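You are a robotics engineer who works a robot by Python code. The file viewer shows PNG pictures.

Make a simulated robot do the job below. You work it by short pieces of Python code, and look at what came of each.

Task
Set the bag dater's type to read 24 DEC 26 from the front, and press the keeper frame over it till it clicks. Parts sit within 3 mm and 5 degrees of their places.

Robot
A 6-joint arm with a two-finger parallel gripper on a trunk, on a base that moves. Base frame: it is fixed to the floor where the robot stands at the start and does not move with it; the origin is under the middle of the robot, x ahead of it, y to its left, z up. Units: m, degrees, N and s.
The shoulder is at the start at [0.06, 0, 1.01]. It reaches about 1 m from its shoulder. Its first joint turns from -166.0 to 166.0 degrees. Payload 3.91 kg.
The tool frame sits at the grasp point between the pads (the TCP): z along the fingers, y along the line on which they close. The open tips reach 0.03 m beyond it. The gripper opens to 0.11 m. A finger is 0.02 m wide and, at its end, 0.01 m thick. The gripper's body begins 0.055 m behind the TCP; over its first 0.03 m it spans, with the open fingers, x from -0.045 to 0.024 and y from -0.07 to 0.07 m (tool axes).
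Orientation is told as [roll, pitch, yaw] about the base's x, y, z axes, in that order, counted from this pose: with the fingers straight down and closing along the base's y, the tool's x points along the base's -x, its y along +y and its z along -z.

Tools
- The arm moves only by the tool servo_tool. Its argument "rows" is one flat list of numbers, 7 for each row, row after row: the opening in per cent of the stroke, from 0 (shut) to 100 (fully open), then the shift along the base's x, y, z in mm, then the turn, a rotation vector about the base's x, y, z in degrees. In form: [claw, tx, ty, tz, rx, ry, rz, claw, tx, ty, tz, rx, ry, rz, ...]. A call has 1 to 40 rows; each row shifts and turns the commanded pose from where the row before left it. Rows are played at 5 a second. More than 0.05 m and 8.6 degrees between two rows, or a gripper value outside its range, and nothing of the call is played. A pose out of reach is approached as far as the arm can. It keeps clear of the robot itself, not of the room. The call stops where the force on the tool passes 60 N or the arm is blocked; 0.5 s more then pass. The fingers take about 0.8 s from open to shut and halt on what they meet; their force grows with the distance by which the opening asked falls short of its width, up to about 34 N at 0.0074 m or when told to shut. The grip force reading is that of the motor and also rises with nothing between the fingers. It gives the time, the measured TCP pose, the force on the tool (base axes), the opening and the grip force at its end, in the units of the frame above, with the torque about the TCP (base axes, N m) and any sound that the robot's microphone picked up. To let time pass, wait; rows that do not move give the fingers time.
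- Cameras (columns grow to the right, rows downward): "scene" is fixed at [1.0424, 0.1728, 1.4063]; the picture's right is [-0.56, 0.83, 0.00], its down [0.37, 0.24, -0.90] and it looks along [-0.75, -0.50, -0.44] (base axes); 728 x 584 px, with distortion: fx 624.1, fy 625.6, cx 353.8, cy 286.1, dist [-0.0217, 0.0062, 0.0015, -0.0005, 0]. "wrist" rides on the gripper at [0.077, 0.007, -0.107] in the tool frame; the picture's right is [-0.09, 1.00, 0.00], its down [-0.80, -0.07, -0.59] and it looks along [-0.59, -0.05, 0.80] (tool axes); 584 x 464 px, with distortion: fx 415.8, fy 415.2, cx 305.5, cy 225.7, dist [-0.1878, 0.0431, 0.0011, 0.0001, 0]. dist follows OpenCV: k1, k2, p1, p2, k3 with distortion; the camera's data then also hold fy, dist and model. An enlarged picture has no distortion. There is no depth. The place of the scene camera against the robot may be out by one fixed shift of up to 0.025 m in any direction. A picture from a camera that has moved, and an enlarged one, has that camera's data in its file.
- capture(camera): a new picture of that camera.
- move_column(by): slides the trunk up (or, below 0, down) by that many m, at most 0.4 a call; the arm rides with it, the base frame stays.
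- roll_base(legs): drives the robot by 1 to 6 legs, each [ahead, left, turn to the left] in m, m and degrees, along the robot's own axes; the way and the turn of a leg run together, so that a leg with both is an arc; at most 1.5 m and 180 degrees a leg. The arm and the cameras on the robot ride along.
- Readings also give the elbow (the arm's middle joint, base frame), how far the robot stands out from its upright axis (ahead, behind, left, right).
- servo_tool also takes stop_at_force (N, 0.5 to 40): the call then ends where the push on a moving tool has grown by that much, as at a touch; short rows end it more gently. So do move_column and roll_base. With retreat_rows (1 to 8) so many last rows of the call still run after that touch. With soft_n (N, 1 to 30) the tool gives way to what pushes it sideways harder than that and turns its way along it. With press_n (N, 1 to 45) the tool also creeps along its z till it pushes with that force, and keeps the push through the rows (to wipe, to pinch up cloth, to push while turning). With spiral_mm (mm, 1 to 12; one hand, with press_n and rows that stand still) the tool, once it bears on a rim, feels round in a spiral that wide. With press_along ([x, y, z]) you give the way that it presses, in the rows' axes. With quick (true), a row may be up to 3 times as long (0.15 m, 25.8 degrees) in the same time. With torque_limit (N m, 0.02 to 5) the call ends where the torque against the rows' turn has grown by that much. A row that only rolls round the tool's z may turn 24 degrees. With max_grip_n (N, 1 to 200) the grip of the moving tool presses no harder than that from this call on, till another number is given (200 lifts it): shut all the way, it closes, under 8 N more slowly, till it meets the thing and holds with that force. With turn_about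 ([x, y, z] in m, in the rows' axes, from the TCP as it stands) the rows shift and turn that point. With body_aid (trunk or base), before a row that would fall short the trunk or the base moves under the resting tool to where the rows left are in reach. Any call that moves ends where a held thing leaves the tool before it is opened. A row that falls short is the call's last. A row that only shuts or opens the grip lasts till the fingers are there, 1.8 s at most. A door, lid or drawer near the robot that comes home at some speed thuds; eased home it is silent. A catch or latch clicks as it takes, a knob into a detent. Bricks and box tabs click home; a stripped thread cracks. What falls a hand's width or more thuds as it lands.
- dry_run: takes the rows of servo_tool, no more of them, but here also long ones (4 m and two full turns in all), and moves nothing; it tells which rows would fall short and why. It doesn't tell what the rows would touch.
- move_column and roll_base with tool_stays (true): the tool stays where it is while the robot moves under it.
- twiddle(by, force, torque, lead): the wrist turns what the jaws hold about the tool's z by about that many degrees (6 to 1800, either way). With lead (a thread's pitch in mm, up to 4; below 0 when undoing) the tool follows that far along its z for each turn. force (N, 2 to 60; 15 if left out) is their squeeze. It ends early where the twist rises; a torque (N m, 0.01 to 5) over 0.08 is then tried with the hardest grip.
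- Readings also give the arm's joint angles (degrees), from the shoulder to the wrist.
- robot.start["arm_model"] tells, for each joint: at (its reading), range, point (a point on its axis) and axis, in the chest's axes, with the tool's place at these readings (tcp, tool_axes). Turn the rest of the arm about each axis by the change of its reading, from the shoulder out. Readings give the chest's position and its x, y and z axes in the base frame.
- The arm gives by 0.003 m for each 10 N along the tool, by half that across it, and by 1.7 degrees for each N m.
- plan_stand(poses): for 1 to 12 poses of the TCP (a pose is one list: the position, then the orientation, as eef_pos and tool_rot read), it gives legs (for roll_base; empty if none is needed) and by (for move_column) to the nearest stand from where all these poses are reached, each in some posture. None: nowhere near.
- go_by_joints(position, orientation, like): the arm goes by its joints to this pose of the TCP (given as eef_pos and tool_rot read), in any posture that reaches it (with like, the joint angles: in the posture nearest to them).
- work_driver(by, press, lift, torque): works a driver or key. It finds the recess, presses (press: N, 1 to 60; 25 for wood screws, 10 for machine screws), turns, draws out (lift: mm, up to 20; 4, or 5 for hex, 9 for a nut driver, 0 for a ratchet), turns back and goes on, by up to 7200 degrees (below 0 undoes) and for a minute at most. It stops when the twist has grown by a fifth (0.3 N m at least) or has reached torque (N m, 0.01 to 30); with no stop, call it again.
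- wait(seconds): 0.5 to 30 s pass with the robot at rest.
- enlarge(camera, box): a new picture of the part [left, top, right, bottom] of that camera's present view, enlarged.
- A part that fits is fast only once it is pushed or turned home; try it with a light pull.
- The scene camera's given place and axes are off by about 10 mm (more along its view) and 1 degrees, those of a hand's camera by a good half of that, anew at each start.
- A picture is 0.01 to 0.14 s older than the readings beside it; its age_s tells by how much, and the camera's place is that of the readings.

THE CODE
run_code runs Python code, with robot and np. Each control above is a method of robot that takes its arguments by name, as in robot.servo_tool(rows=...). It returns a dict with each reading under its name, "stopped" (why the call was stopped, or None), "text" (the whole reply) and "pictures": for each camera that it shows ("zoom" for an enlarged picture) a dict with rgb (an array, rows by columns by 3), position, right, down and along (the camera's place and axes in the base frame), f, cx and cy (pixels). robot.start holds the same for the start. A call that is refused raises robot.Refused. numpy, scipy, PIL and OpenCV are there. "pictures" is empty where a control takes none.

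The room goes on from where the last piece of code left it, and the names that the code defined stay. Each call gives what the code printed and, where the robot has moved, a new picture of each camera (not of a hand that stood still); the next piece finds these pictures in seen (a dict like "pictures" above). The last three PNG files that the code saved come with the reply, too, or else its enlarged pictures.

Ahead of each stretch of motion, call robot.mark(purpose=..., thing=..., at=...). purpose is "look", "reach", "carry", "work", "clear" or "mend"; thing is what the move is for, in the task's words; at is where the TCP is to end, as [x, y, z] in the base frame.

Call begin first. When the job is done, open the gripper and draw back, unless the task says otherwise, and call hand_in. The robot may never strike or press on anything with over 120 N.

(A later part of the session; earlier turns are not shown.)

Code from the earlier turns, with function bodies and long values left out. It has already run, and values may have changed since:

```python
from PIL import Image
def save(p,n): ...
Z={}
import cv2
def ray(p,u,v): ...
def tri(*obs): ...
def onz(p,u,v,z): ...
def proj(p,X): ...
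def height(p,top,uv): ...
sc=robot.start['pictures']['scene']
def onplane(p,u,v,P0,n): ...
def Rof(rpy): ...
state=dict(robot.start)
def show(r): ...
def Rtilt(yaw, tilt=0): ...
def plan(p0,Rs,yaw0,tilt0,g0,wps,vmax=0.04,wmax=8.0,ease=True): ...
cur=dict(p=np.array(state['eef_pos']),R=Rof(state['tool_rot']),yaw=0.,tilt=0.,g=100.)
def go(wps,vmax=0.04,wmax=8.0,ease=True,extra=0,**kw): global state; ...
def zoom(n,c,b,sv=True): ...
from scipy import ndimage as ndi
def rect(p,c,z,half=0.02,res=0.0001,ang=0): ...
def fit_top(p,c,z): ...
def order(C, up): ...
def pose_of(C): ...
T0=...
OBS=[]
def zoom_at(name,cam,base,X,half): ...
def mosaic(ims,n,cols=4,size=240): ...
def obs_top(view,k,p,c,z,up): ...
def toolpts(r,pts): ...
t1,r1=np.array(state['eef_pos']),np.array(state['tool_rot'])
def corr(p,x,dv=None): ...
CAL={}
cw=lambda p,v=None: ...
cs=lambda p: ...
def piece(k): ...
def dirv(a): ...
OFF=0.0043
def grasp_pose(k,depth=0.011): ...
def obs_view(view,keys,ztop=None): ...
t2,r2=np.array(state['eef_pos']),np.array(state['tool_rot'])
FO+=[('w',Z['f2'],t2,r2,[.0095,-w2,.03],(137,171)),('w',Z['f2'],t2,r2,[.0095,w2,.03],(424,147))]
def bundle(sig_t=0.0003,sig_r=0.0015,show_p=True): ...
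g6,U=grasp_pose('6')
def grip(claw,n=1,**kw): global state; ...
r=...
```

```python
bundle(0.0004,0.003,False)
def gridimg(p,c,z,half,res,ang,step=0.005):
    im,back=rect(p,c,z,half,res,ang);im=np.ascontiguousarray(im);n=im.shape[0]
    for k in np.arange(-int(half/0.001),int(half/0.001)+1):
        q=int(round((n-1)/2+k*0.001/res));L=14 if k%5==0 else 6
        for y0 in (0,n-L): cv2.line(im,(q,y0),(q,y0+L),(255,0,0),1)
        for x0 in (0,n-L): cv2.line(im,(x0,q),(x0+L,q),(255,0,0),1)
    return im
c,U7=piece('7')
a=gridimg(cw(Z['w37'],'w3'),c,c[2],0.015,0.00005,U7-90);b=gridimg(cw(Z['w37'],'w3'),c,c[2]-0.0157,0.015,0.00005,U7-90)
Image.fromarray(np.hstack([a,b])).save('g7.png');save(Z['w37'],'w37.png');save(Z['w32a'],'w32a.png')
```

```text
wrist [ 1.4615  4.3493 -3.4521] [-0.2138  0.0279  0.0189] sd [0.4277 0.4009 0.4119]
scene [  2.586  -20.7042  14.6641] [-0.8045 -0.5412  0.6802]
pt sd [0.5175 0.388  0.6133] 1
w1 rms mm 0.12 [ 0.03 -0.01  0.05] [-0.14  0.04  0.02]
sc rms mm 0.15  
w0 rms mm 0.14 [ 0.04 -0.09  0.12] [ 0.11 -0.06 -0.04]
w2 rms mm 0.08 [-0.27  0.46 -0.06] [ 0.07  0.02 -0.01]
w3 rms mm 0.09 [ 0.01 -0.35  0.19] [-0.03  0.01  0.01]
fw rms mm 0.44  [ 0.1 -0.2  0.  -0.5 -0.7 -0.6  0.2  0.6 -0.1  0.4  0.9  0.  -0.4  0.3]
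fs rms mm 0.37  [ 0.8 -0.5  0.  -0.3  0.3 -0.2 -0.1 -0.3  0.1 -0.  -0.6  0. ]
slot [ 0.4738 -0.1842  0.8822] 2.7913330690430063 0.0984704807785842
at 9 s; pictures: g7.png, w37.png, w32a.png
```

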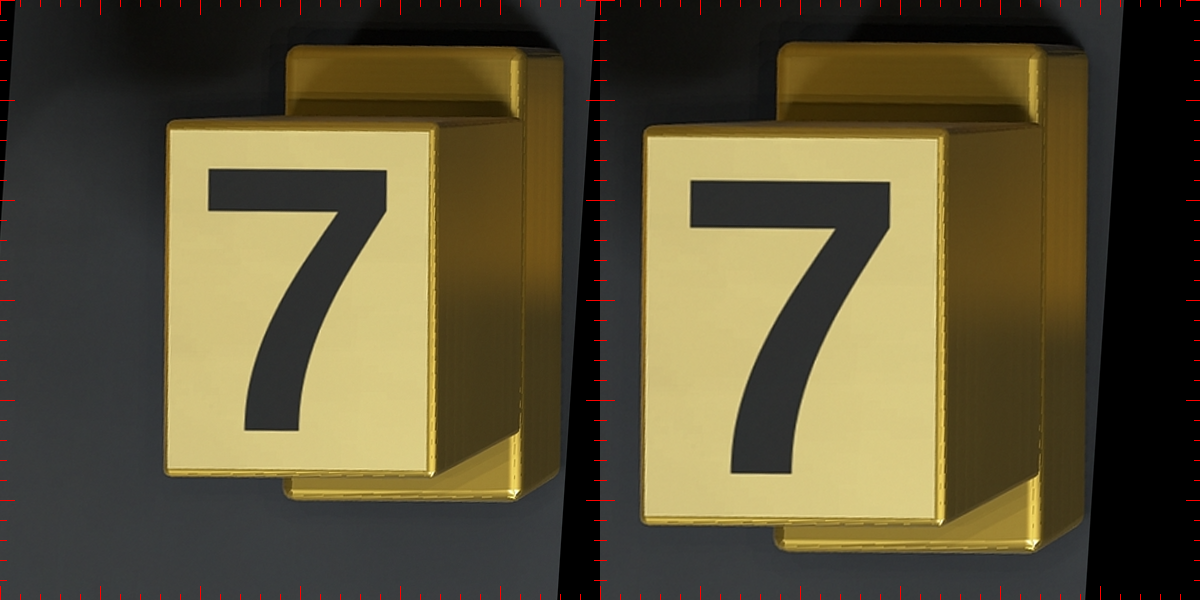

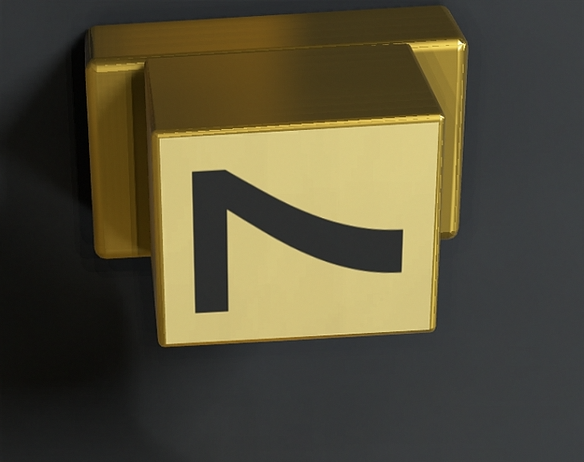

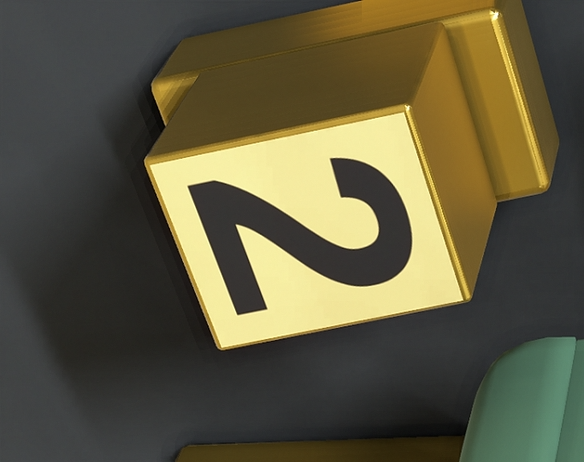

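```python
def glyph(p,c,z,U):
    res=0.00005;im,back=rect(p,c,z,0.012,res,U-90);g=ndi.gaussian_filter(im[...,0].astype(float),1.0);n=g.shape[0]
    bg=ndi.gaussian_filter(ndi.grey_closing(g,size=(75,75)),8);m=g<0.58*bg
    m&=(np.abs(im[...,0].astype(int)-im[...,2])<0.45*bg)
    m=ndi.binary_opening(m,iterations=5);lab,k=ndi.label(m);yy,xx=np.mgrid[:n,:n];core=(abs(xx-n/2)<90)&(abs(yy-n/2)<120)
    m=lab==1+int(np.argmax([((lab==i)&core).sum() for i in range(1,k+1)]))
    cy,cx=ndi.center_of_mass(m);vis=im.copy();vis[m^ndi.binary_erosion(m)]=(255,0,0)
    return back(cx,cy),m.sum()*res*res*1e6,vis
GL={};V=[]
def glyph_ref(k,view):
    c,U=piece(k);p=cw(Z[view+k],view);C,_=fit_top(p,c,c[2]);c,U,_,_=pose_of(order(C,U))
    g,a,vis=glyph(p,c,c[2],U);GL[k]=(np.array([(g-c)@dirv(U-90),(g-c)@dirv(U)]),a);print(k,view,GL[k][0]*1000,a);return vis
for k in ['6','2a','C','E','D','4','2b']: V.append(glyph_ref(k,'w1'))
V.append(glyph_ref('6','w2'));V.append(glyph_ref('2a','w3'))
HELD={}
def camR(p): return np.c_[p['right'],p['down'],p['along']]
def measure_held(k,name,view,Ug):
    p=cw(Z[name],view);c,U=piece(k)
    g,a,vis=glyph(p,c,c[2],Ug);c2=g-GL[k][0][0]*dirv(Ug-90)-GL[k][0][1]*dirv(Ug)
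    A=camR(p);HELD.update(k=k,c=A.T@(c2-p['position']),up=A.T@dirv(Ug),z=A.T@np.array([0,0,1.]))
    print('held',k,c2,'moved mm',(c2-c)*1000,'area',a,GL[k][1],'in tool mm',Rof(state['tool_rot']).T@(c2-state['eef_pos'])*1000)
    return vis
V.append(measure_held('6','h6','w3',state['tool_rot'][2]+90));mosaic(V,'gl.png',cols=5,size=200)
X=CAL['X'];SC=np.mean([X['S.i%d'%i] for i in(1,2,3,4)],0);SA=2.85
def place(i): return SC+dirv(SA)*(3-i)*0.014   # i = 0..6 in reading order
tp=place(6)+OFF*dirv(SA);tp[2]=0.8722+0.0243+0.019;print(tp)
wps=[([0.654,-0.399,0.955],-13,0,0),([0.635,-0.28,0.995],-85,0,0),([0.56,-0.182,0.985],-145,0,0),(tp+0.022*dirv(SA)+[0,0,0.027],SA-180,0,0)]
rows,qs=plan(cur['p'],cur['R'],cur['yaw'],0,0,wps);print(len(rows));print(qs[:,:4]);print(robot.dry_run(rows=rows.ravel().tolist())['text'])
```

```text
6 w1 [-0.2835 -0.1841] 73.92000000000002
2a w1 [-0.0311 -0.3772] 65.11750000000002
C w1 [-0.6176  0.1521] 43.35500000000001
E w1 [-0.6583 -0.1179] 57.90500000000001
D w1 [-0.3774 -0.0607] 52.21750000000001
4 w1 [ 0.6121 -0.4666] 63.58500000000001
2b w1 [ 0.129  -0.3751] 64.65750000000001
6 w2 [-0.2837 -0.1742] 72.79750000000001
2a w3 [-0.018  -0.3097] 63.865000000000016
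held 6 [ 0.6583 -0.4018  0.8848] moved mm [-0.0969 -0.2082  0.    ] area 73.08250000000001 72.79750000000001 in tool mm [-3.7856  1.6882 18.7783]
[ 0.4362 -0.1861  0.9155]
24
[[   0.6542   -0.4009    0.9177  -11.3957]
 [   0.6541   -0.3998    0.9471  -12.3327]
 [   0.653    -0.3897    0.969   -19.2668]
 [   0.6515   -0.377     0.9772  -27.1217]
 [   0.6499   -0.3639    0.9825  -34.9766]
 [   0.6481   -0.3508    0.9865  -42.8315]
 [   0.6462   -0.3375    0.9894  -50.6864]
 [   0.6441   -0.3243    0.9917  -58.5412]
 [   0.6418   -0.311     0.9933  -66.3961]
 [   0.6392   -0.2978    0.9944  -74.251 ]
 [   0.6362   -0.2848    0.995   -82.1059]
 [   0.6324   -0.2712    0.9949  -89.9608]
 [   0.6267   -0.2555    0.9945  -97.8157]
 [   0.6192   -0.2385    0.9938 -105.6706]
 [   0.6101   -0.2217    0.9927 -113.5254]
 [   0.5995   -0.2063    0.9912 -121.3803]
 [   0.5875   -0.1937    0.9895 -129.2352]
 [   0.5743   -0.1852    0.9874 -137.0901]
 [   0.5601   -0.182     0.985  -144.945 ]
 [   0.542    -0.182     0.9797 -152.7999]
 [   0.5183   -0.1823    0.97   -160.6547]
 [   0.4908   -0.1832    0.9575 -168.5096]
 [   0.4687   -0.1843    0.9473 -174.4008]
 [   0.4581   -0.185     0.9425 -177.15  ]]
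every row is in reach
at 9 s; pictures: scene, wrist, gl.png
```

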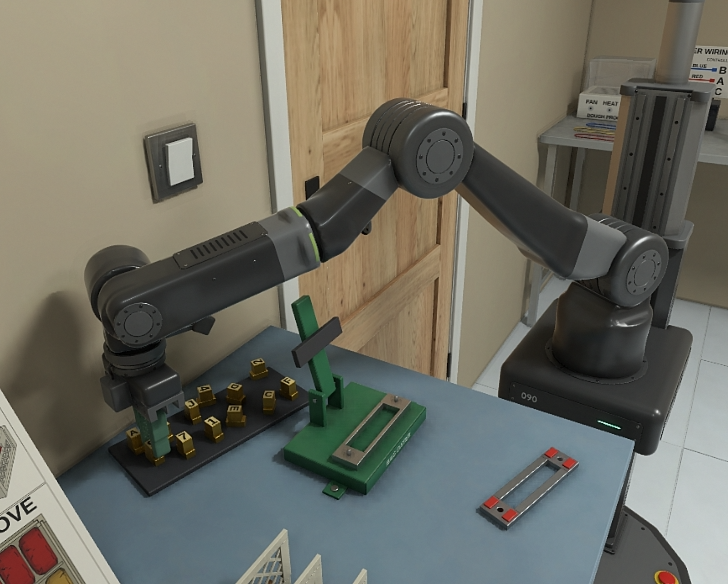

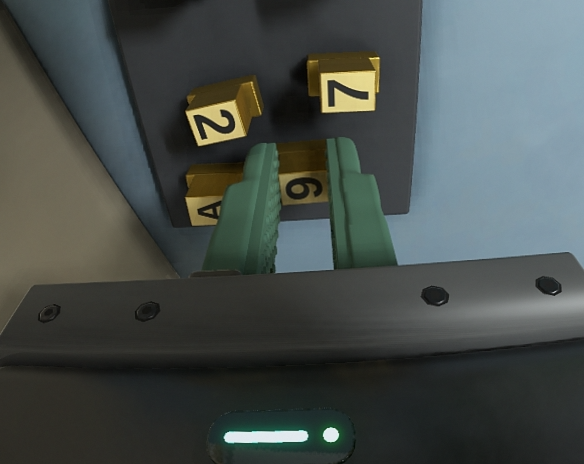

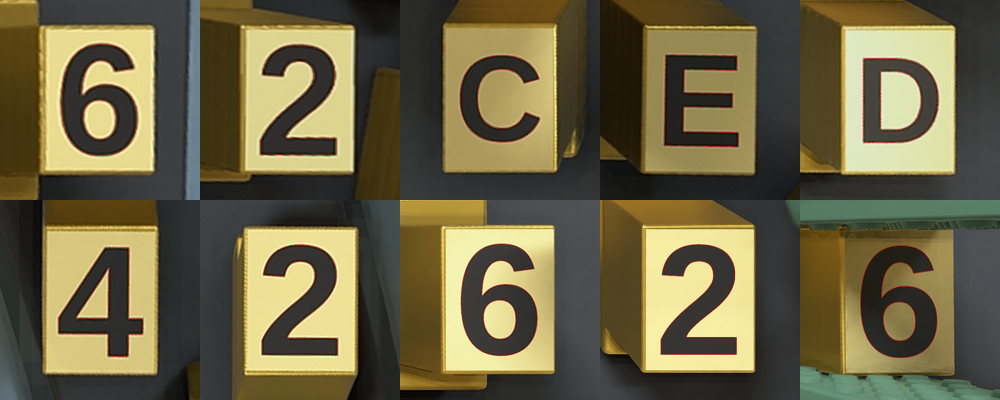

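```python
robot.mark(purpose='carry',thing='type 6',at=tp.tolist())
r=go(wps,extra=2)
```

```text
{'time': 14.8, 'eef_pos': [0.4569, -0.1847, 0.9443], 'tool_rot': [-0.2, -0.2, -177.2], 'contact_force': [-0.2, -0.8, -0.4], 'wrist_torque': [0.02, -0.01, -0.05], 'width': 0.0171, 'grasp_force': 19.6, 'joint angles': [16.2, 30.6, 0.0, 96.4, 0.0, 53.1, 160.9], 'stopped': None}
err mm [-1.2316  0.3174  1.8   ] deg [ 0.1899  0.2096 -0.0503]
at 15 s; pictures: scene, wrist
```

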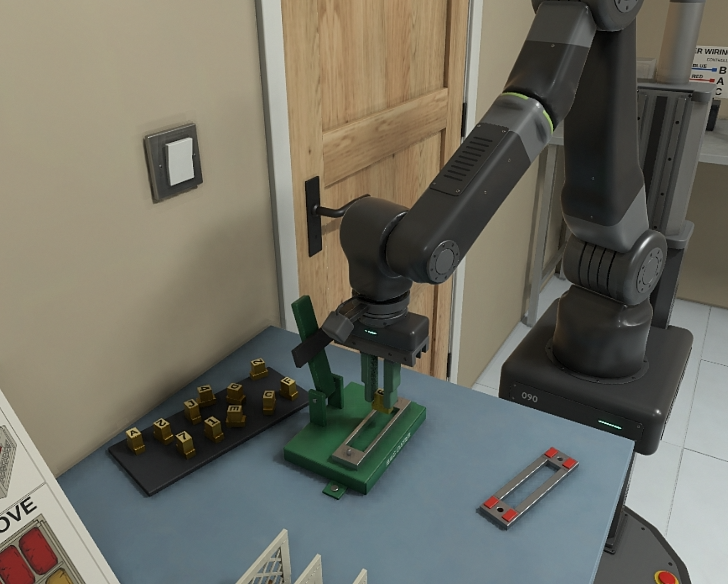

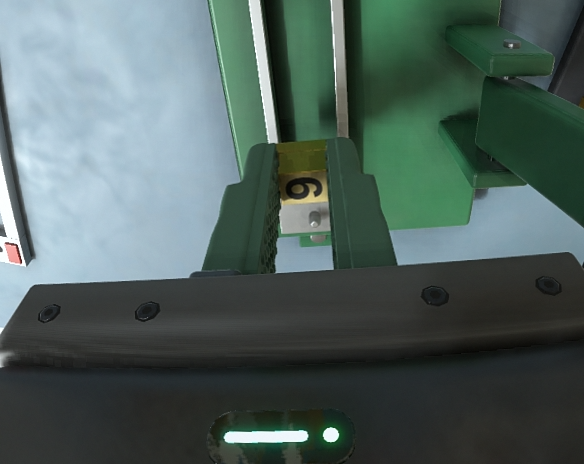

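```python
W4=seen['wrist']
zoom('w4a','wrist',[235,0,375,150]);zoom('w4b','wrist',[250,135,370,255]);zoom('s4','scene',[330,360,440,470])
zoom('w4c','wrist',[440,0,584,130],False);zoom('w4k','wrist',[0,130,110,275],False)
```

```text
at 15 s; pictures: w4a.png, w4b.png, s4.png
```

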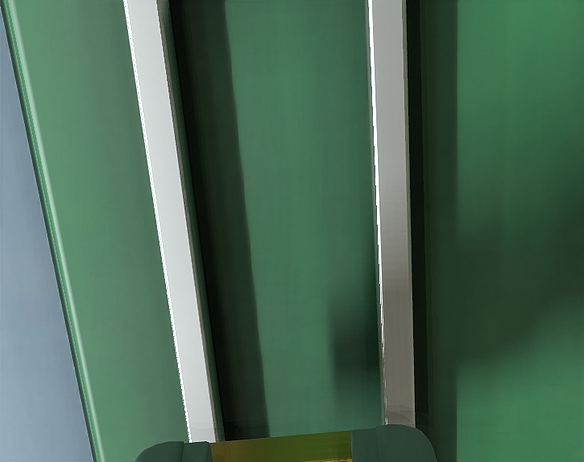

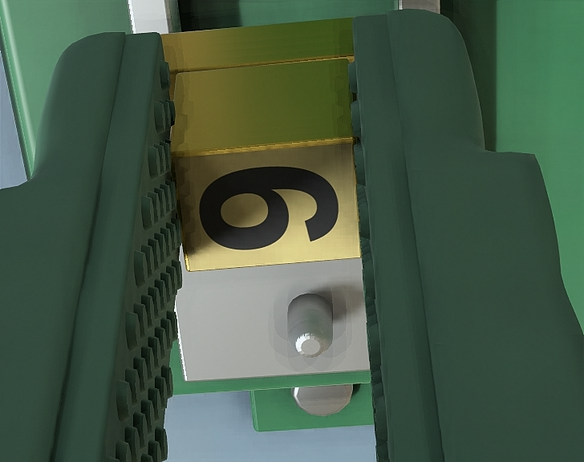

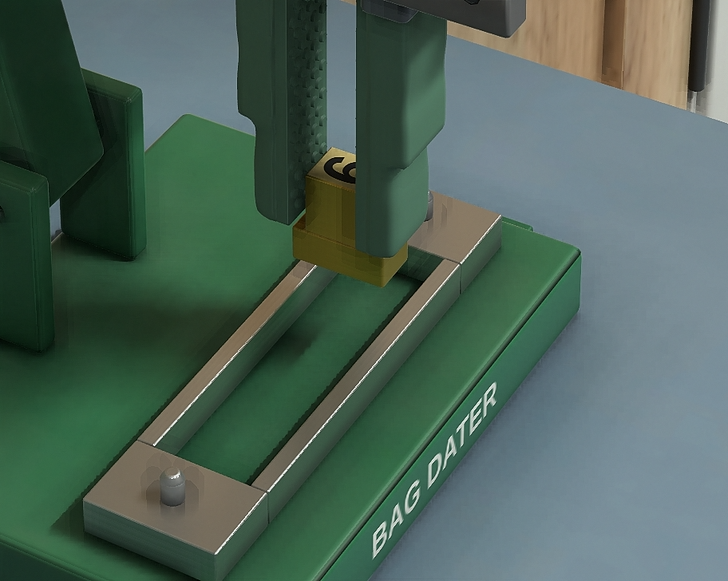

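```python
def sf(P): d=np.array(P)-SC;return np.array([d@dirv(SA),d@dirv(SA+90),d[2]])*1000
def fs(s,t,z=0): return SC+(dirv(SA)*s+dirv(SA+90)*t+np.array([0,0,z]))/1000
def rails(p,s0,s1):
    # edges of both rails (bright) by profile across the slot, in the slot frame
    out=[];ts=np.arange(-24,24,0.05);g=np.asarray(p['rgb'])[...,[0,2]].astype(float).mean(2)
    for s in np.linspace(s0,s1,12):
        uv=proj(p,np.array([fs(s,t) for t in ts]));pr=ndi.gaussian_filter1d(ndi.map_coordinates(g,[uv[:,1],uv[:,0]],order=1,mode='nearest'),1.5)
        row=[s]
        for tc in(-15.8,15.8):
            sel=abs(ts-tc)<6;lo=np.percentile(pr[sel],20);hi=np.percentile(pr[sel],75);m=sel&(pr>lo+0.35*(hi-lo));lab,k=ndi.label(m);j=1+np.argmax([(lab==i).sum() for i in range(1,k+1)]);row+=[ts[lab==j].min(),ts[lab==j].max()]
        out.append(row)
    return np.array(out)
p=cw(Z['w4a']);R_=rails(p,-15,42);print(np.round(R_,2));print('mid',np.polyfit(R_[:,0],R_[:,1:].mean(1),1),'inner',(R_[:,3]-R_[:,2]).mean(),'outer',(R_[:,4]-R_[:,1]).mean())
q=cw(Z['w4b']);print('pinA',sf(CAL['X']['S.pinA']),'o1',sf(CAL['X']['S.o1']),'pinB',sf(onz(q,308,344,CAL['X']['S.pinA'][2])),'end',sf(onz(q,186,381,SC[2])),sf(onz(q,368,370,SC[2])))
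A=camR(q);hc=q['position']+A@HELD['c'];hu=A@HELD['up'];print('held',sf(hc),np.degrees(np.arctan2(hu[1],hu[0]))+90-SA,A@HELD['z'])
g,a,vis=glyph(q,hc,hc[2],SA-90);c2=g-GL['6'][0][0]*dirv(SA-180)-GL['6'][0][1]*dirv(SA-90);print('held now',sf(c2),a)
s4=cs(Z['s4'])
for nm,P in [('top',[hc+dirv(SA)*sx*.0068+dirv(SA+90)*sy*.009 for sx,sy in[(1,-1),(-1,-1),(1,1)]]),('foot',[hc+dirv(SA)*sx*.0068+dirv(SA+90)*sy*.0128-[0,0,.0245] for sx,sy in[(1,-1),(1,1),(-1,1)]]),('slot',[CAL['X']['S.i%d'%i] for i in(1,2,3,4)])]: print(nm,proj(s4,np.array(P)).round(1).tolist())
print('scene pinB',sf(onz(cs(Z['slot']),500,73,CAL['X']['S.pinA'][2])),sf(onz(cs(Z['slot']),597,102,SC[2])),sf(onz(cs(Z['slot']),447,52,SC[2])))
```

```text
[[-15.   -18.15 -12.75  13.7   18.55]
 [ -9.82 -18.15 -12.95  13.6   18.5 ]
 [ -4.64 -18.2  -12.95  13.65  18.55]
 [  0.55 -18.2  -12.95  13.65  18.4 ]
 [  5.73 -18.2  -13.    13.55  18.4 ]
 [ 10.91 -18.2  -12.95  13.5   18.8 ]
 [ 16.09 -18.2  -12.9   13.5   18.25]
 [ 21.27 -18.25 -12.95  13.7   18.9 ]
 [ 26.45 -18.25 -12.9   13.65  19.5 ]
 [ 31.64 -18.3  -13.05  13.45  19.15]
 [ 36.82 -18.35 -13.05  13.45  18.65]
 [ 42.   -18.4  -13.15  13.3   18.35]]
mid [-0.0014  0.2747] inner 26.520833333333712 outer 36.904166666667194
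pinA [61.9278 -0.3458  8.1429] o1 [ 72.9112 -18.2079  -0.0246] pinB [-60.2621   0.688    8.1429] end [-71.198   18.3437   0.    ] [-71.4854  -6.8831   0.    ]
held [-18.5655   1.9042  41.8818] -0.061895071402423785 [ 0.0022 -0.0047  1.    ]
held now [-18.5427   1.9474  41.8818] 73.18250000000002
top [[302.8, 178.7], [329.5, 150.1], [366.9, 201.0]]
foot [[289.6, 253.5], [379.6, 286.0], [405.4, 256.1]]
slot [[153.9, 446.2], [251.8, 485.8], [444.1, 258.8], [351.8, 225.9]]
scene pinB [-61.9082   0.537    8.1429] [-72.9139  18.4513   0.    ] [-72.4765 -17.9455   0.    ]
at 15 s; pictures: none, as the robot has not moved
```

```python
zoom('w4d','wrist',[250,60,360,145],False)
a=gridimg(cw(Z['w4d']),fs(0,0),SC[2],0.021,0.00005,SA+90)
Image.fromarray(a[200:640]).save('g1.png')
b=gridimg(cw(Z['w1s1'],'w1'),fs(55,0),SC[2],0.021,0.00007,SA);c=gridimg(cw(Z['w1s2'],'w1'),fs(-45,0),SC[2],0.021,0.00007,SA)
Image.fromarray(np.hstack([c,b])).save('g2.png')
b=gridimg(cs(Z['slot']),fs(55,0),SC[2],0.021,0.00007,SA);c=gridimg(cs(Z['slot']),fs(-55,0),SC[2],0.021,0.00007,SA)
Image.fromarray(np.hstack([c,b])).save('g3.png')
```

```text
at 15 s; pictures: g1.png, g2.png, g3.png
```

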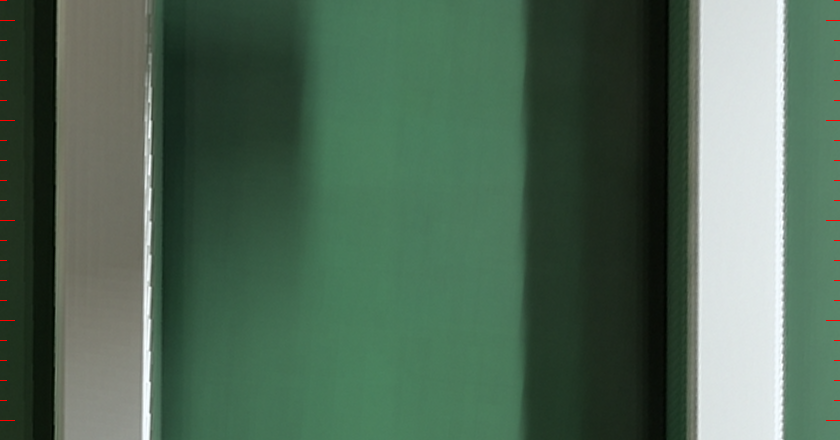

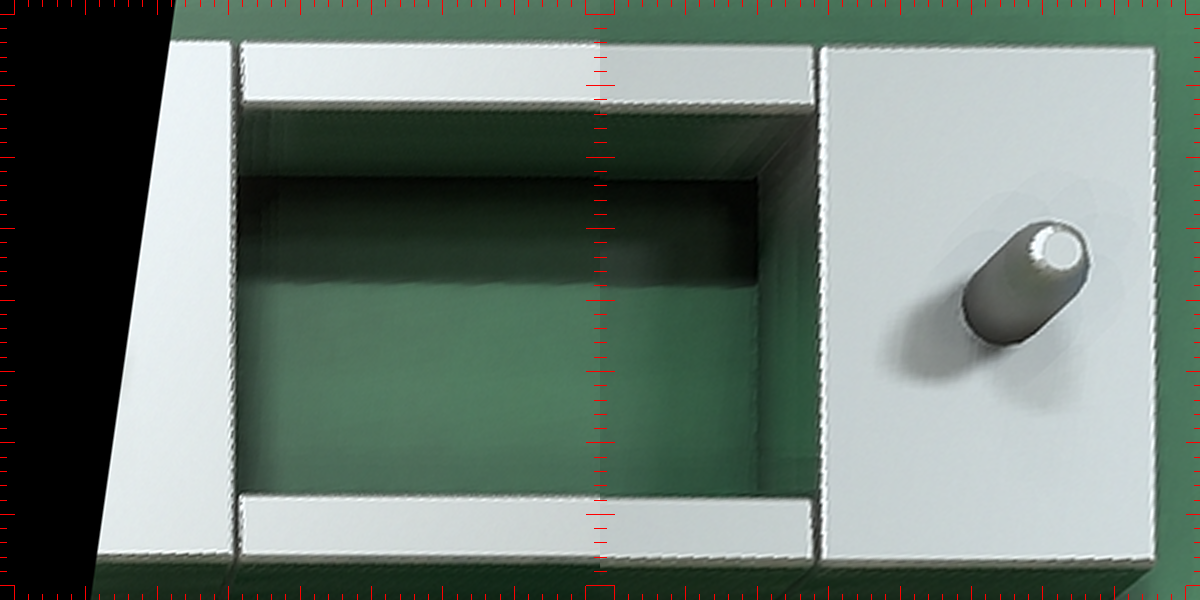

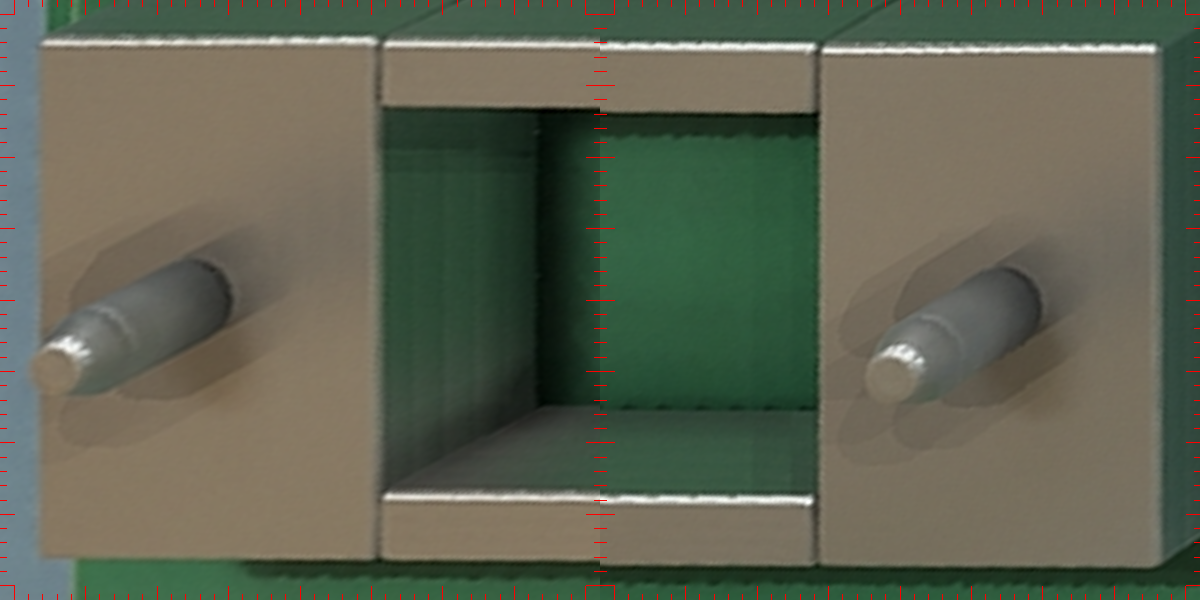

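```python
SC=fs(-0.2,0);SA=2.72
def dmove(ds,dt,dz): return cur['p']+(dirv(SA)*ds+dirv(SA+90)*dt+np.array([0,0,dz]))/1000
r=go([(dmove(-15,-1.6,-8),SA-180,0,0),(dmove(-20.2,-1.9,-14),SA-180,0,0)],vmax=0.008,extra=2)
```

```text
{'time': 16.4, 'eef_pos': [0.4379, -0.1871, 0.9286], 'tool_rot': [-0.2, -0.2, -177.1], 'contact_force': [-0.5, 0.4, -0.5], 'wrist_torque': [0.0, 0.01, -0.02], 'width': 0.0171, 'grasp_force': 18.9, 'joint angles': [17.4, 30.4, 0.0, 100.0, 0.0, 49.8, 159.7], 'stopped': None}
err mm [-0.1445  0.7739  0.1   ] deg [0.19   0.2096 0.1797]
at 16 s; pictures: scene, wrist
```

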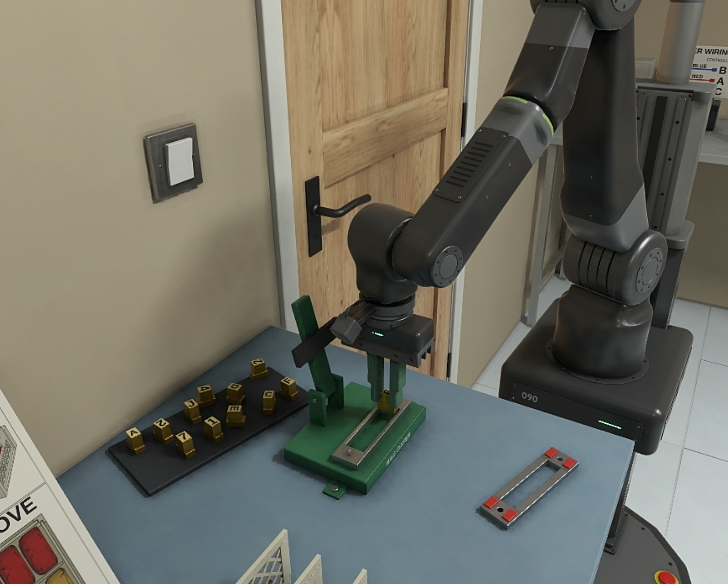

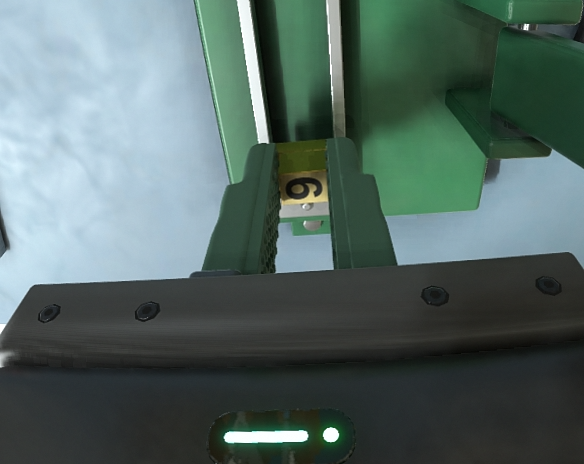

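```python
def railmid(p,s0,s1):
    # outer edges of the rails by steepest gradient; returns t of the middle at s=0, slope, outer width
    ts=np.arange(-22,22,0.025);im=np.asarray(p['rgb']).astype(float);g=im[...,[0,2]].mean(2);out=[]
    for s in np.linspace(s0,s1,25):
        uv=proj(p,np.array([fs(s,t) for t in ts]));pr=ndi.gaussian_filter1d(ndi.map_coordinates(g,[uv[:,1],uv[:,0]],order=1,mode='nearest'),3);d=np.gradient(pr)
        a=(ts<-16.2);b=ts>16.2;out.append([s,ts[a][np.argmax(d[a])],ts[b][np.argmin(d[b])]])
    o=np.array(out);m=o[:,1:].mean(1);k=abs(m-np.median(m))<0.5;f=np.polyfit(o[k,0],m[k],1)
    return f,np.median(o[:,2]-o[:,1]),np.std(m[k]-np.polyval(f,o[k,0]))
def held_world(p):
    A=camR(p);hu=A@HELD['up'];return p['position']+A@HELD['c'],np.degrees(np.arctan2(hu[1],hu[0]))
print('prev',railmid(cw(Z['w4a']),-12,40),sf(held_world(cw(Z['w4a']))[0]))
zoom('w5a','wrist',[235,0,375,150]);zoom('w5b','wrist',[250,125,370,245]);zoom('s5','scene',[350,370,440,445])
p=cw(Z['w5a']);print('now',railmid(p,-28,15));hc,hu=held_world(p);print(sf(hc),hu+90-SA)
s5=cs(Z['s5'])
for nm,P in [('top',[hc+dirv(SA)*sx*.0068+dirv(SA+90)*sy*.009 for sx,sy in[(1,-1),(-1,-1),(1,1)]]),('foot',[hc+dirv(SA)*sx*.0068+dirv(SA+90)*sy*.0128-[0,0,.0245] for sx,sy in[(1,-1),(1,1),(-1,1)]])]: print(nm,proj(s5,np.array(P)).round(1).tolist())
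print(proj(s5,np.array([fs(-40,0,0),fs(-39,0,0),fs(-40,1,0),fs(-40,0,1)]))-proj(s5,fs(-40,0,0)))
```

```text
prev (array([-0.0025,  0.0106]), np.float64(36.42499999999793), np.float64(0.05286698657224991)) [-18.3697   1.8625  41.8818]
now (array([-0.0011, -1.343 ]), np.float64(36.349999999997934), np.float64(0.021396890500184184))
[-39.2018  -1.6681  28.0374] 0.20460521686015776
top [[238.7, 180.2], [276.6, 139.5], [330.5, 212.1]]
foot [[219.4, 287.0], [348.2, 333.4], [384.6, 290.9]]
[[-0.      0.    ]
 [-2.7068  3.0941]
 [ 5.0092  1.7945]
 [ 0.0584 -4.5594]]
at 16 s; pictures: w5a.png, w5b.png, s5.png
```

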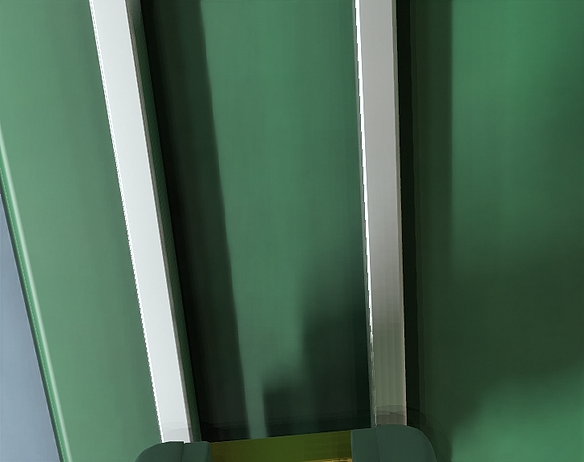

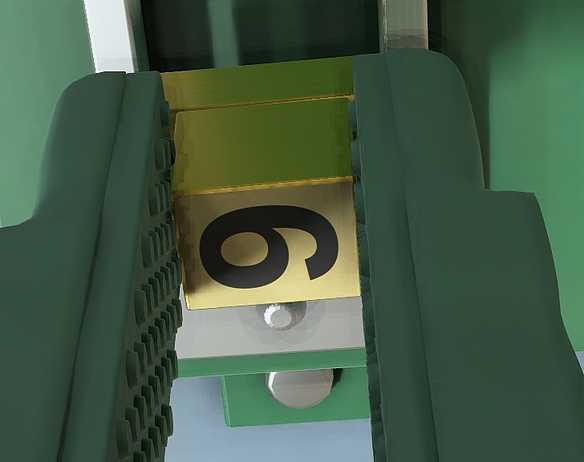

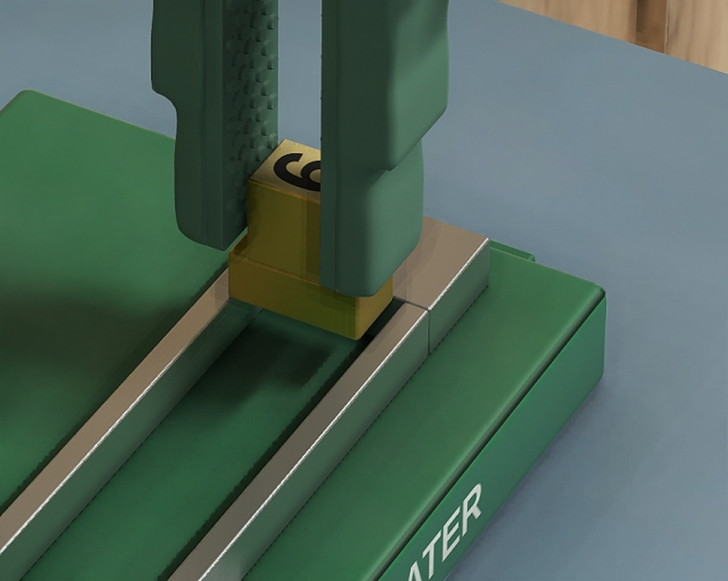

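```python
q=cw(Z['w5b']);pb=sf(onz(q,281,316,SC[2]+0.0081));en=sf(onz(q,270,353,SC[2]));print(pb,en)
s_now=sf(hc)[0]+((-61.9-pb[0])+(-72.8-en[0]))/2;print('s',s_now)
assert -41.7<s_now<-39
r=go([(dmove(0,0.3,-3),SA-180,0,0),(dmove(-0.2,0.3,-15),SA-180,0,0)],vmax=0.003,ease=False,stop_at_force=3)
print(r['text'])
```

```text
[-60.8292  -1.1897   8.1   ] [-71.7055   1.0368   0.    ]
s -40.284429745526346
{'time': 18.2, 'eef_pos': [0.4393, -0.1865, 0.9179], 'tool_rot': [-0.1, -0.2, -177.1], 'contact_force': [-0.5, -0.3, -1.3], 'wrist_torque': [-0.05, 0.0, 0.0], 'width': 0.0171, 'grasp_force': 19.4, 'joint angles': [17.2, 31.6, 0.0, 100.6, -0.1, 47.9, 159.9], 'stopped': "stopped in row 6: the force on the tool changed by as much as was asked; the commanded pose now lies on the row's line, as far along as the tool got"}
  >> stopped in row 6: the force on the tool changed by as much as was asked; the commanded pose now lies on the row's line, as far along as the tool got
time: 18.2
eef_pos: [0.4393, -0.1865, 0.9179]
tool_rot: [-0.1, -0.2, -177.1]
contact_force: [-0.5, -0.3, -1.3]
wrist_torque: [-0.05, 0.0, 0.0]
width: 0.0171
grasp_force: 19.4
joint angles: [17.2, 31.6, 0.0, 100.6, -0.1, 47.9, 159.9]
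elbow: [0.2345, -0.0532, 1.4028]
joints allow a turn about the tool's z of: [10.0, -330.0]
trunk travel left (down, up): [-0.425, 0.115]
robot x, y, heading: [-0.0032, -0.0014, -0.1]
stands out: [0.542, 0.28, 0.28, 0.28]
chest position: [0.001, -0.0001, 1.01]
chest axes: [[1.0, 0.0, -0.0009], [0.0, 1.0, 0.0006], [0.0009, -0.0006, 1.0]]
stopped in row 6: the force on the tool changed by as much as was asked; the commanded pose now lies on the row's line, as far along as the tool got
at 18 s; pictures: scene, wrist
```

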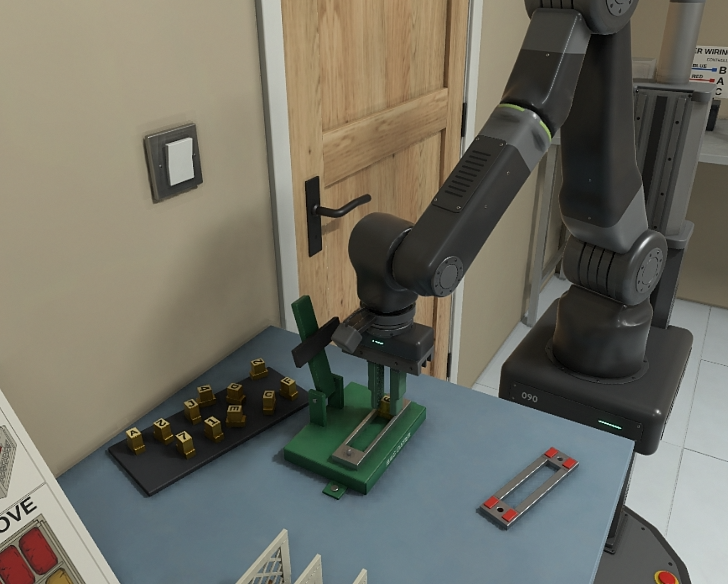

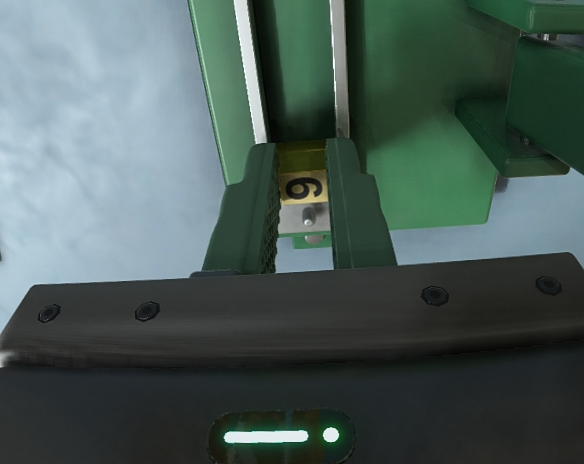

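```python
zoom('w6a','wrist',[235,0,375,150],False);zoom('w6b','wrist',[250,130,370,250]);zoom('s6','scene',[350,370,440,445])
p=cw(Z['w6a']);f,wd,sd=railmid(p,-28,15);hc,hu=held_world(p);print(f,wd,sd,sf(hc),hu+90-SA)
q=cw(Z['w6b']);g,a,vis=glyph(q,hc,hc[2],SA-90);c2=g-GL['6'][0][0]*dirv(SA-180)-GL['6'][0][1]*dirv(SA-90);print('held now',sf(c2),a)
print(proj(q,np.array([fs(-61.9,0,8.1),fs(-72.8,0,0)])))
```

```text
[-0.0012 -1.1642] 36.39999999999793 0.012992601444963727 [-39.7845  -0.7358  16.753 ] 0.1647678933584289
held now [-39.7722  -0.6933  16.753 ] 73.08
[[279.3979 358.2358]
 [286.7829 391.5522]]
at 18 s; pictures: w6b.png, s6.png
```

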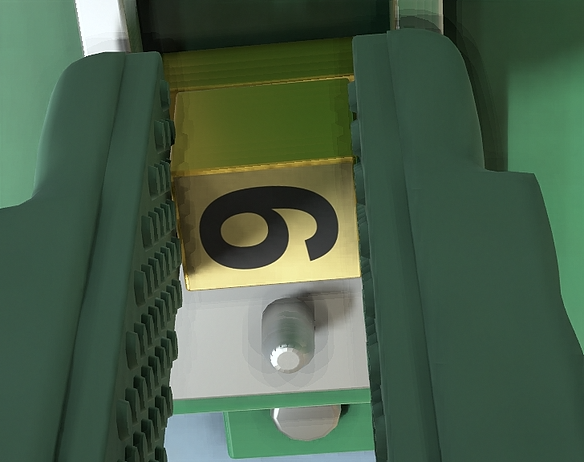

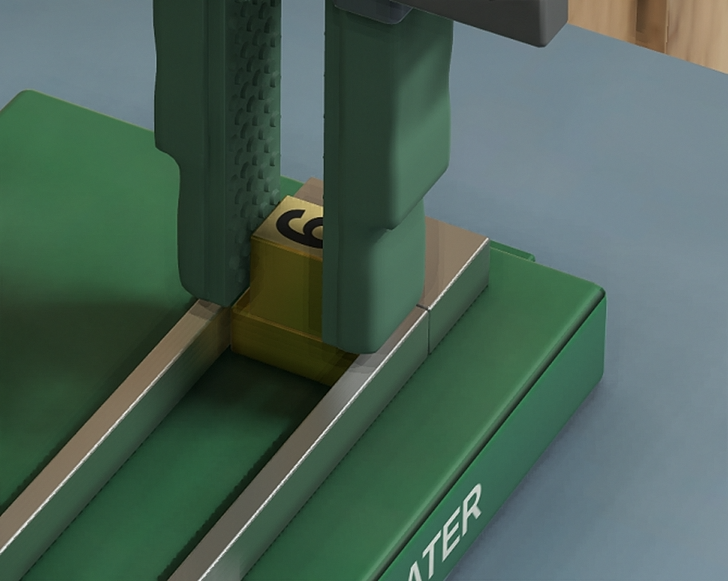

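```python
cur['R']=Rtilt(cur['yaw'],0)
def nudge(ds,dt,dz,n=2,extra=2,claw=None,**kw):
    global state
    d=dirv(SA)*ds+dirv(SA+90)*dt+np.array([0,0,dz]);g=cur['g'] if claw is None else claw
    r=robot.servo_tool(rows=[g,*(d/n),0,0,0]*n+[g,0,0,0,0,0,0]*extra,**kw);state=r;show(r);cur['g']=g
    if r['stopped']:
        fr=np.clip((np.array(r['eef_pos'])-cur['p'])@d/(d@d)*1000,0,1);cur['p']=cur['p']+d/1000*fr
    else: cur['p']=cur['p']+d/1000
    if 'mean force' in r: print('mean force',r['mean force'])
    return r
r=nudge(-2.4,-0.3,-0.4)
W=robot.capture(camera='wrist')['pictures']['wrist']
zoom('w7a','wrist',[235,0,375,150],False);zoom('w7b','wrist',[250,130,370,250]);zoom('s7','scene',[350,370,440,445])
p=cw(Z['w7a']);f,wd,sd=railmid(p,-28,15);hc,hu=held_world(p);print(f,wd,sd,sf(hc),hu+90-SA)
q=cw(Z['w7b']);print(proj(q,np.array([fs(-61.9,0,8.1),fs(-60.9,0,8.1),fs(-72.8,0,0)])))
```

```text
{'time': 19.1, 'eef_pos': [0.4375, -0.188, 0.9188], 'tool_rot': [-0.1, -0.1, -177.1], 'contact_force': [1.0, 0.4, 1.1], 'wrist_torque': [-0.03, -0.01, 0.01], 'width': 0.0171, 'grasp_force': 19.6, 'joint angles': [17.5, 31.5, 0.0, 100.8, 0.0, 47.7, 159.6], 'stopped': None}
mean force [1.19, 0.45, 1.33]
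[-0.0006 -0.8552] 36.42499999999793 0.017290365258409005 [-41.4072  -1.094   16.755 ] 0.2342711049229096
[[274.7126 346.5315]
 [273.948  339.1184]
 [282.3876 380.8467]]
at 19 s; pictures: scene, wrist, w7b.png, s7.png
```

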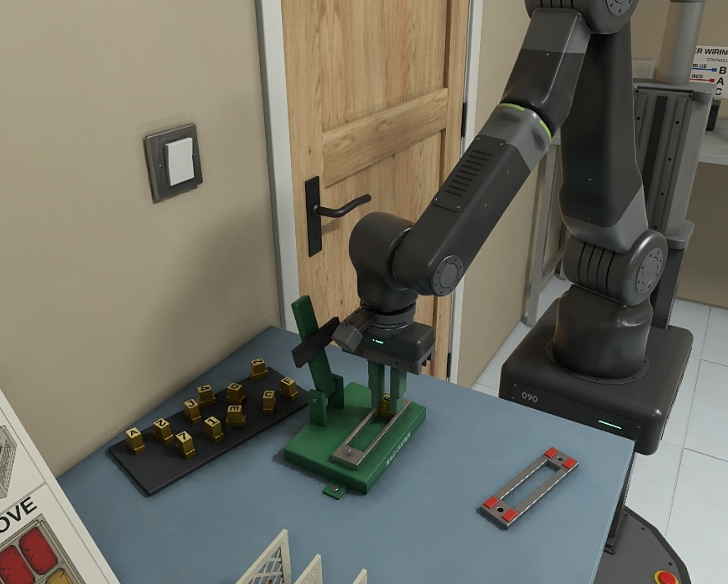

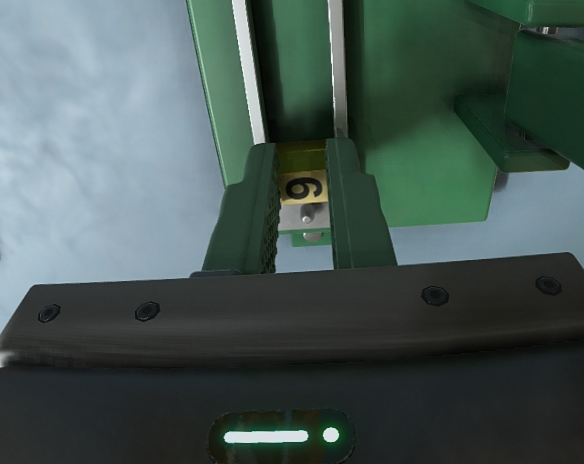

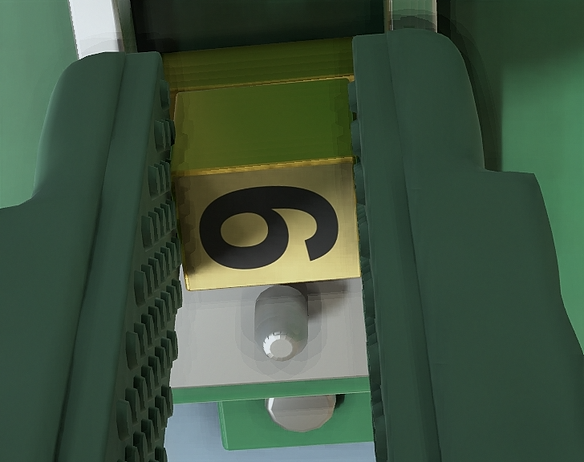

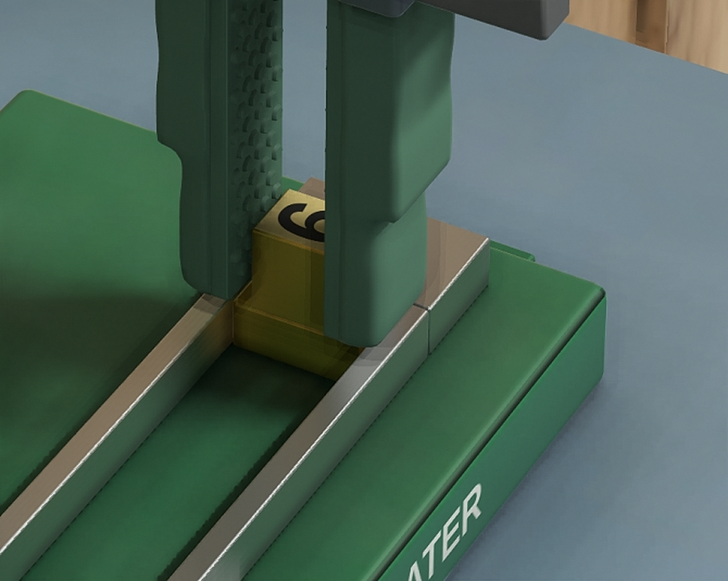

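```python
def boxpts(lo,hi,st=0.005):
    ax=[np.linspace(l,h,max(2,int(np.ceil((h-l)/st))+1)) for l,h in zip(lo,hi)];G=np.stack(np.meshgrid(*ax,indexing='ij'),-1)
    m=np.zeros(G.shape[:3],bool);m[[0,-1]]=1;m[:,[0,-1]]=1;m[:,:,[0,-1]]=1;return G[m]
def cyl(r,z0,z1,st=0.007):
    a=np.linspace(0,2*np.pi,36,endpoint=False);return np.array([[r*np.cos(t),r*np.sin(t),z] for z in np.linspace(z0,z1,int((z1-z0)/st)+2) for t in a])
camc=np.array([0.077,0.007,-0.107]);ca=np.array([-0.59,-0.05,0.8]);cr=np.array([-0.09,1,0]);cd=np.array([-0.8,-0.07,-0.59])
cb=boxpts([-.014,-.014,-.026],[.014,.014,.002]);cb=camc+cb@np.array([cr,cd,ca])
BODY={'housing':np.vstack([boxpts([-.024,-.057,-.1],[.024,.057,-.055]),boxpts([-.045,-.017,-.1],[-.024,.017,-.055])]),'flange':cyl(.039,-.2,-.1),'camera':np.vstack([cb,boxpts([.035,0,-.13],[.08,.014,-.118])])}
def handpts(p,R,w,held=False):
    o={k:p+v@R.T for k,v in BODY.items()}
    f=np.vstack([boxpts([-.01,w/2,.005],[.01,w/2+.010,.03],.003),boxpts([-.01,w/2,-.055],[.01,w/2+.015,.005])]);f=np.vstack([f,f*[1,-1,1]]);o['fingers']=p+f@R.T
    wc=p-0.205*R[:,2];d=wc[:2]-[0.06,0];az=np.degrees(np.arctan2(d[1],d[0])+np.arcsin(0.066/np.linalg.norm(d)));ax=dirv(az+90)
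    o['wrist']=wc+cyl(.047,-.045,.03)@np.array([dirv(az),[0,0,1],ax]);o['forearm']=wc+cyl(.04,.03,.10)@np.array([dirv(az),[0,0,1],ax])
    return o
def obb(c,axes,h): return (np.array(c),np.array(axes),np.array(h))
e1,e2,e3=dirv(SA),dirv(SA+90),np.array([0,0,1.])
L=cs(Z['lever']);lp={nm:onplane(L,*uv,SC+off*e1,e1) for nm,uv,off in [('tb',(233,75),0.013),('tf',(252,75),0.013),('h',(323,448),.025),('pt',(248,256),.049),('pb',(268,318),.049)]}
for k in lp: lp[k]=fs(0,*sf(lp[k])[1:]);print(k,sf(lp[k]))
top=(lp['tb']+lp['tf'])/2;u=(top-lp['h']);Ln=np.linalg.norm(u);u/=Ln;nrm=np.cross(e1,u)
OBST={'lever':obb((top+lp['h'])/2,[e1,nrm,u],[.014,.006,Ln/2+.002]),'platen':obb((lp['pt']+lp['pb'])/2+nrm*0.003*np.sign(-nrm@e2),[e1,nrm,u],[.05,.004,.013]),
 'cheeks':obb(fs(0,sf(lp['h'])[1],15),[e1,e2,e3],[.026,.013,.026]),'wall':obb([.55,-.4945-.5,1.],[e1,e2,e3],[1,.5,1]),'switch':obb([.487,-.498,1.195],[e1,e2,e3],[.05,.018,.048])}
def dist(P,o):
    q=np.abs((P-o[0])@o[1].T)-o[2];return (np.linalg.norm(np.maximum(q,0),axis=1)+np.minimum(q.max(1),0)).min()
def clear(qs,held=None,lim=0.03):
    best={};qq=np.vstack([qs[i]+(qs[i+1]-qs[i])*f for i in range(len(qs)-1) for f in(0,.5)]+[qs[-1]])
    for i,x in enumerate(qq):
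        H=handpts(x[:3],Rtilt(x[3],x[4]),max(x[5]*0.0011,0.018))
        if held is not None: H['held']=x[:3]+held@Rtilt(x[3],x[4]).T
        for a,P in H.items():
            for b,o in OBST.items():
                d=dist(P,o)
                if d<best.get((a,b),(lim,))[0]: best[(a,b)]=(d,i/2)
    print({f'{a}-{b}':(round(d*1000),i) for (a,b),(d,i) in sorted(best.items(),key=lambda t:t[1])})
for uv in [(143,137),(196,122),(203,184),(153,204)]: print('switch',onplane(cs(sc),*uv,np.array([0.55,-0.4945+.008,0]),e2))
ims=[]
for nm,t,rp,w in [('s2',t2,r2,.0317),('grip1',t1,r1,.068)]:
    p=cs(Z[nm]);im=np.array(p['rgb']).copy()
    for P in handpts(t,Rof(rp),w).values():
        cv2.polylines(im,[cv2.convexHull(proj(p,P).astype('int32'))],True,(255,0,0),1)
    for k,o in OBST.items():
        if k!='wall': cv2.polylines(im,[cv2.convexHull(proj(p,o[0]+boxpts(-o[2],o[2],1)@o[1]).astype('int32'))],True,(255,255,0),1)
    ims.append(im)
Image.fromarray(np.hstack(ims)).save('ov.png')
```

```text
tb [   0.     -113.2654  157.5154]
tf [  -0.     -105.4617  159.6223]
h [  0.     -76.1488  28.6384]
pt [  0.     -83.9286 116.9933]
pb [ -0.     -77.5444  95.5032]
switch [ 0.5296 -0.4875  1.2375]
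switch [ 0.4369 -0.4919  1.2379]
switch [ 0.4384 -0.4918  1.1513]
switch [ 0.5313 -0.4874  1.1506]
at 19 s; pictures: ov.png
```

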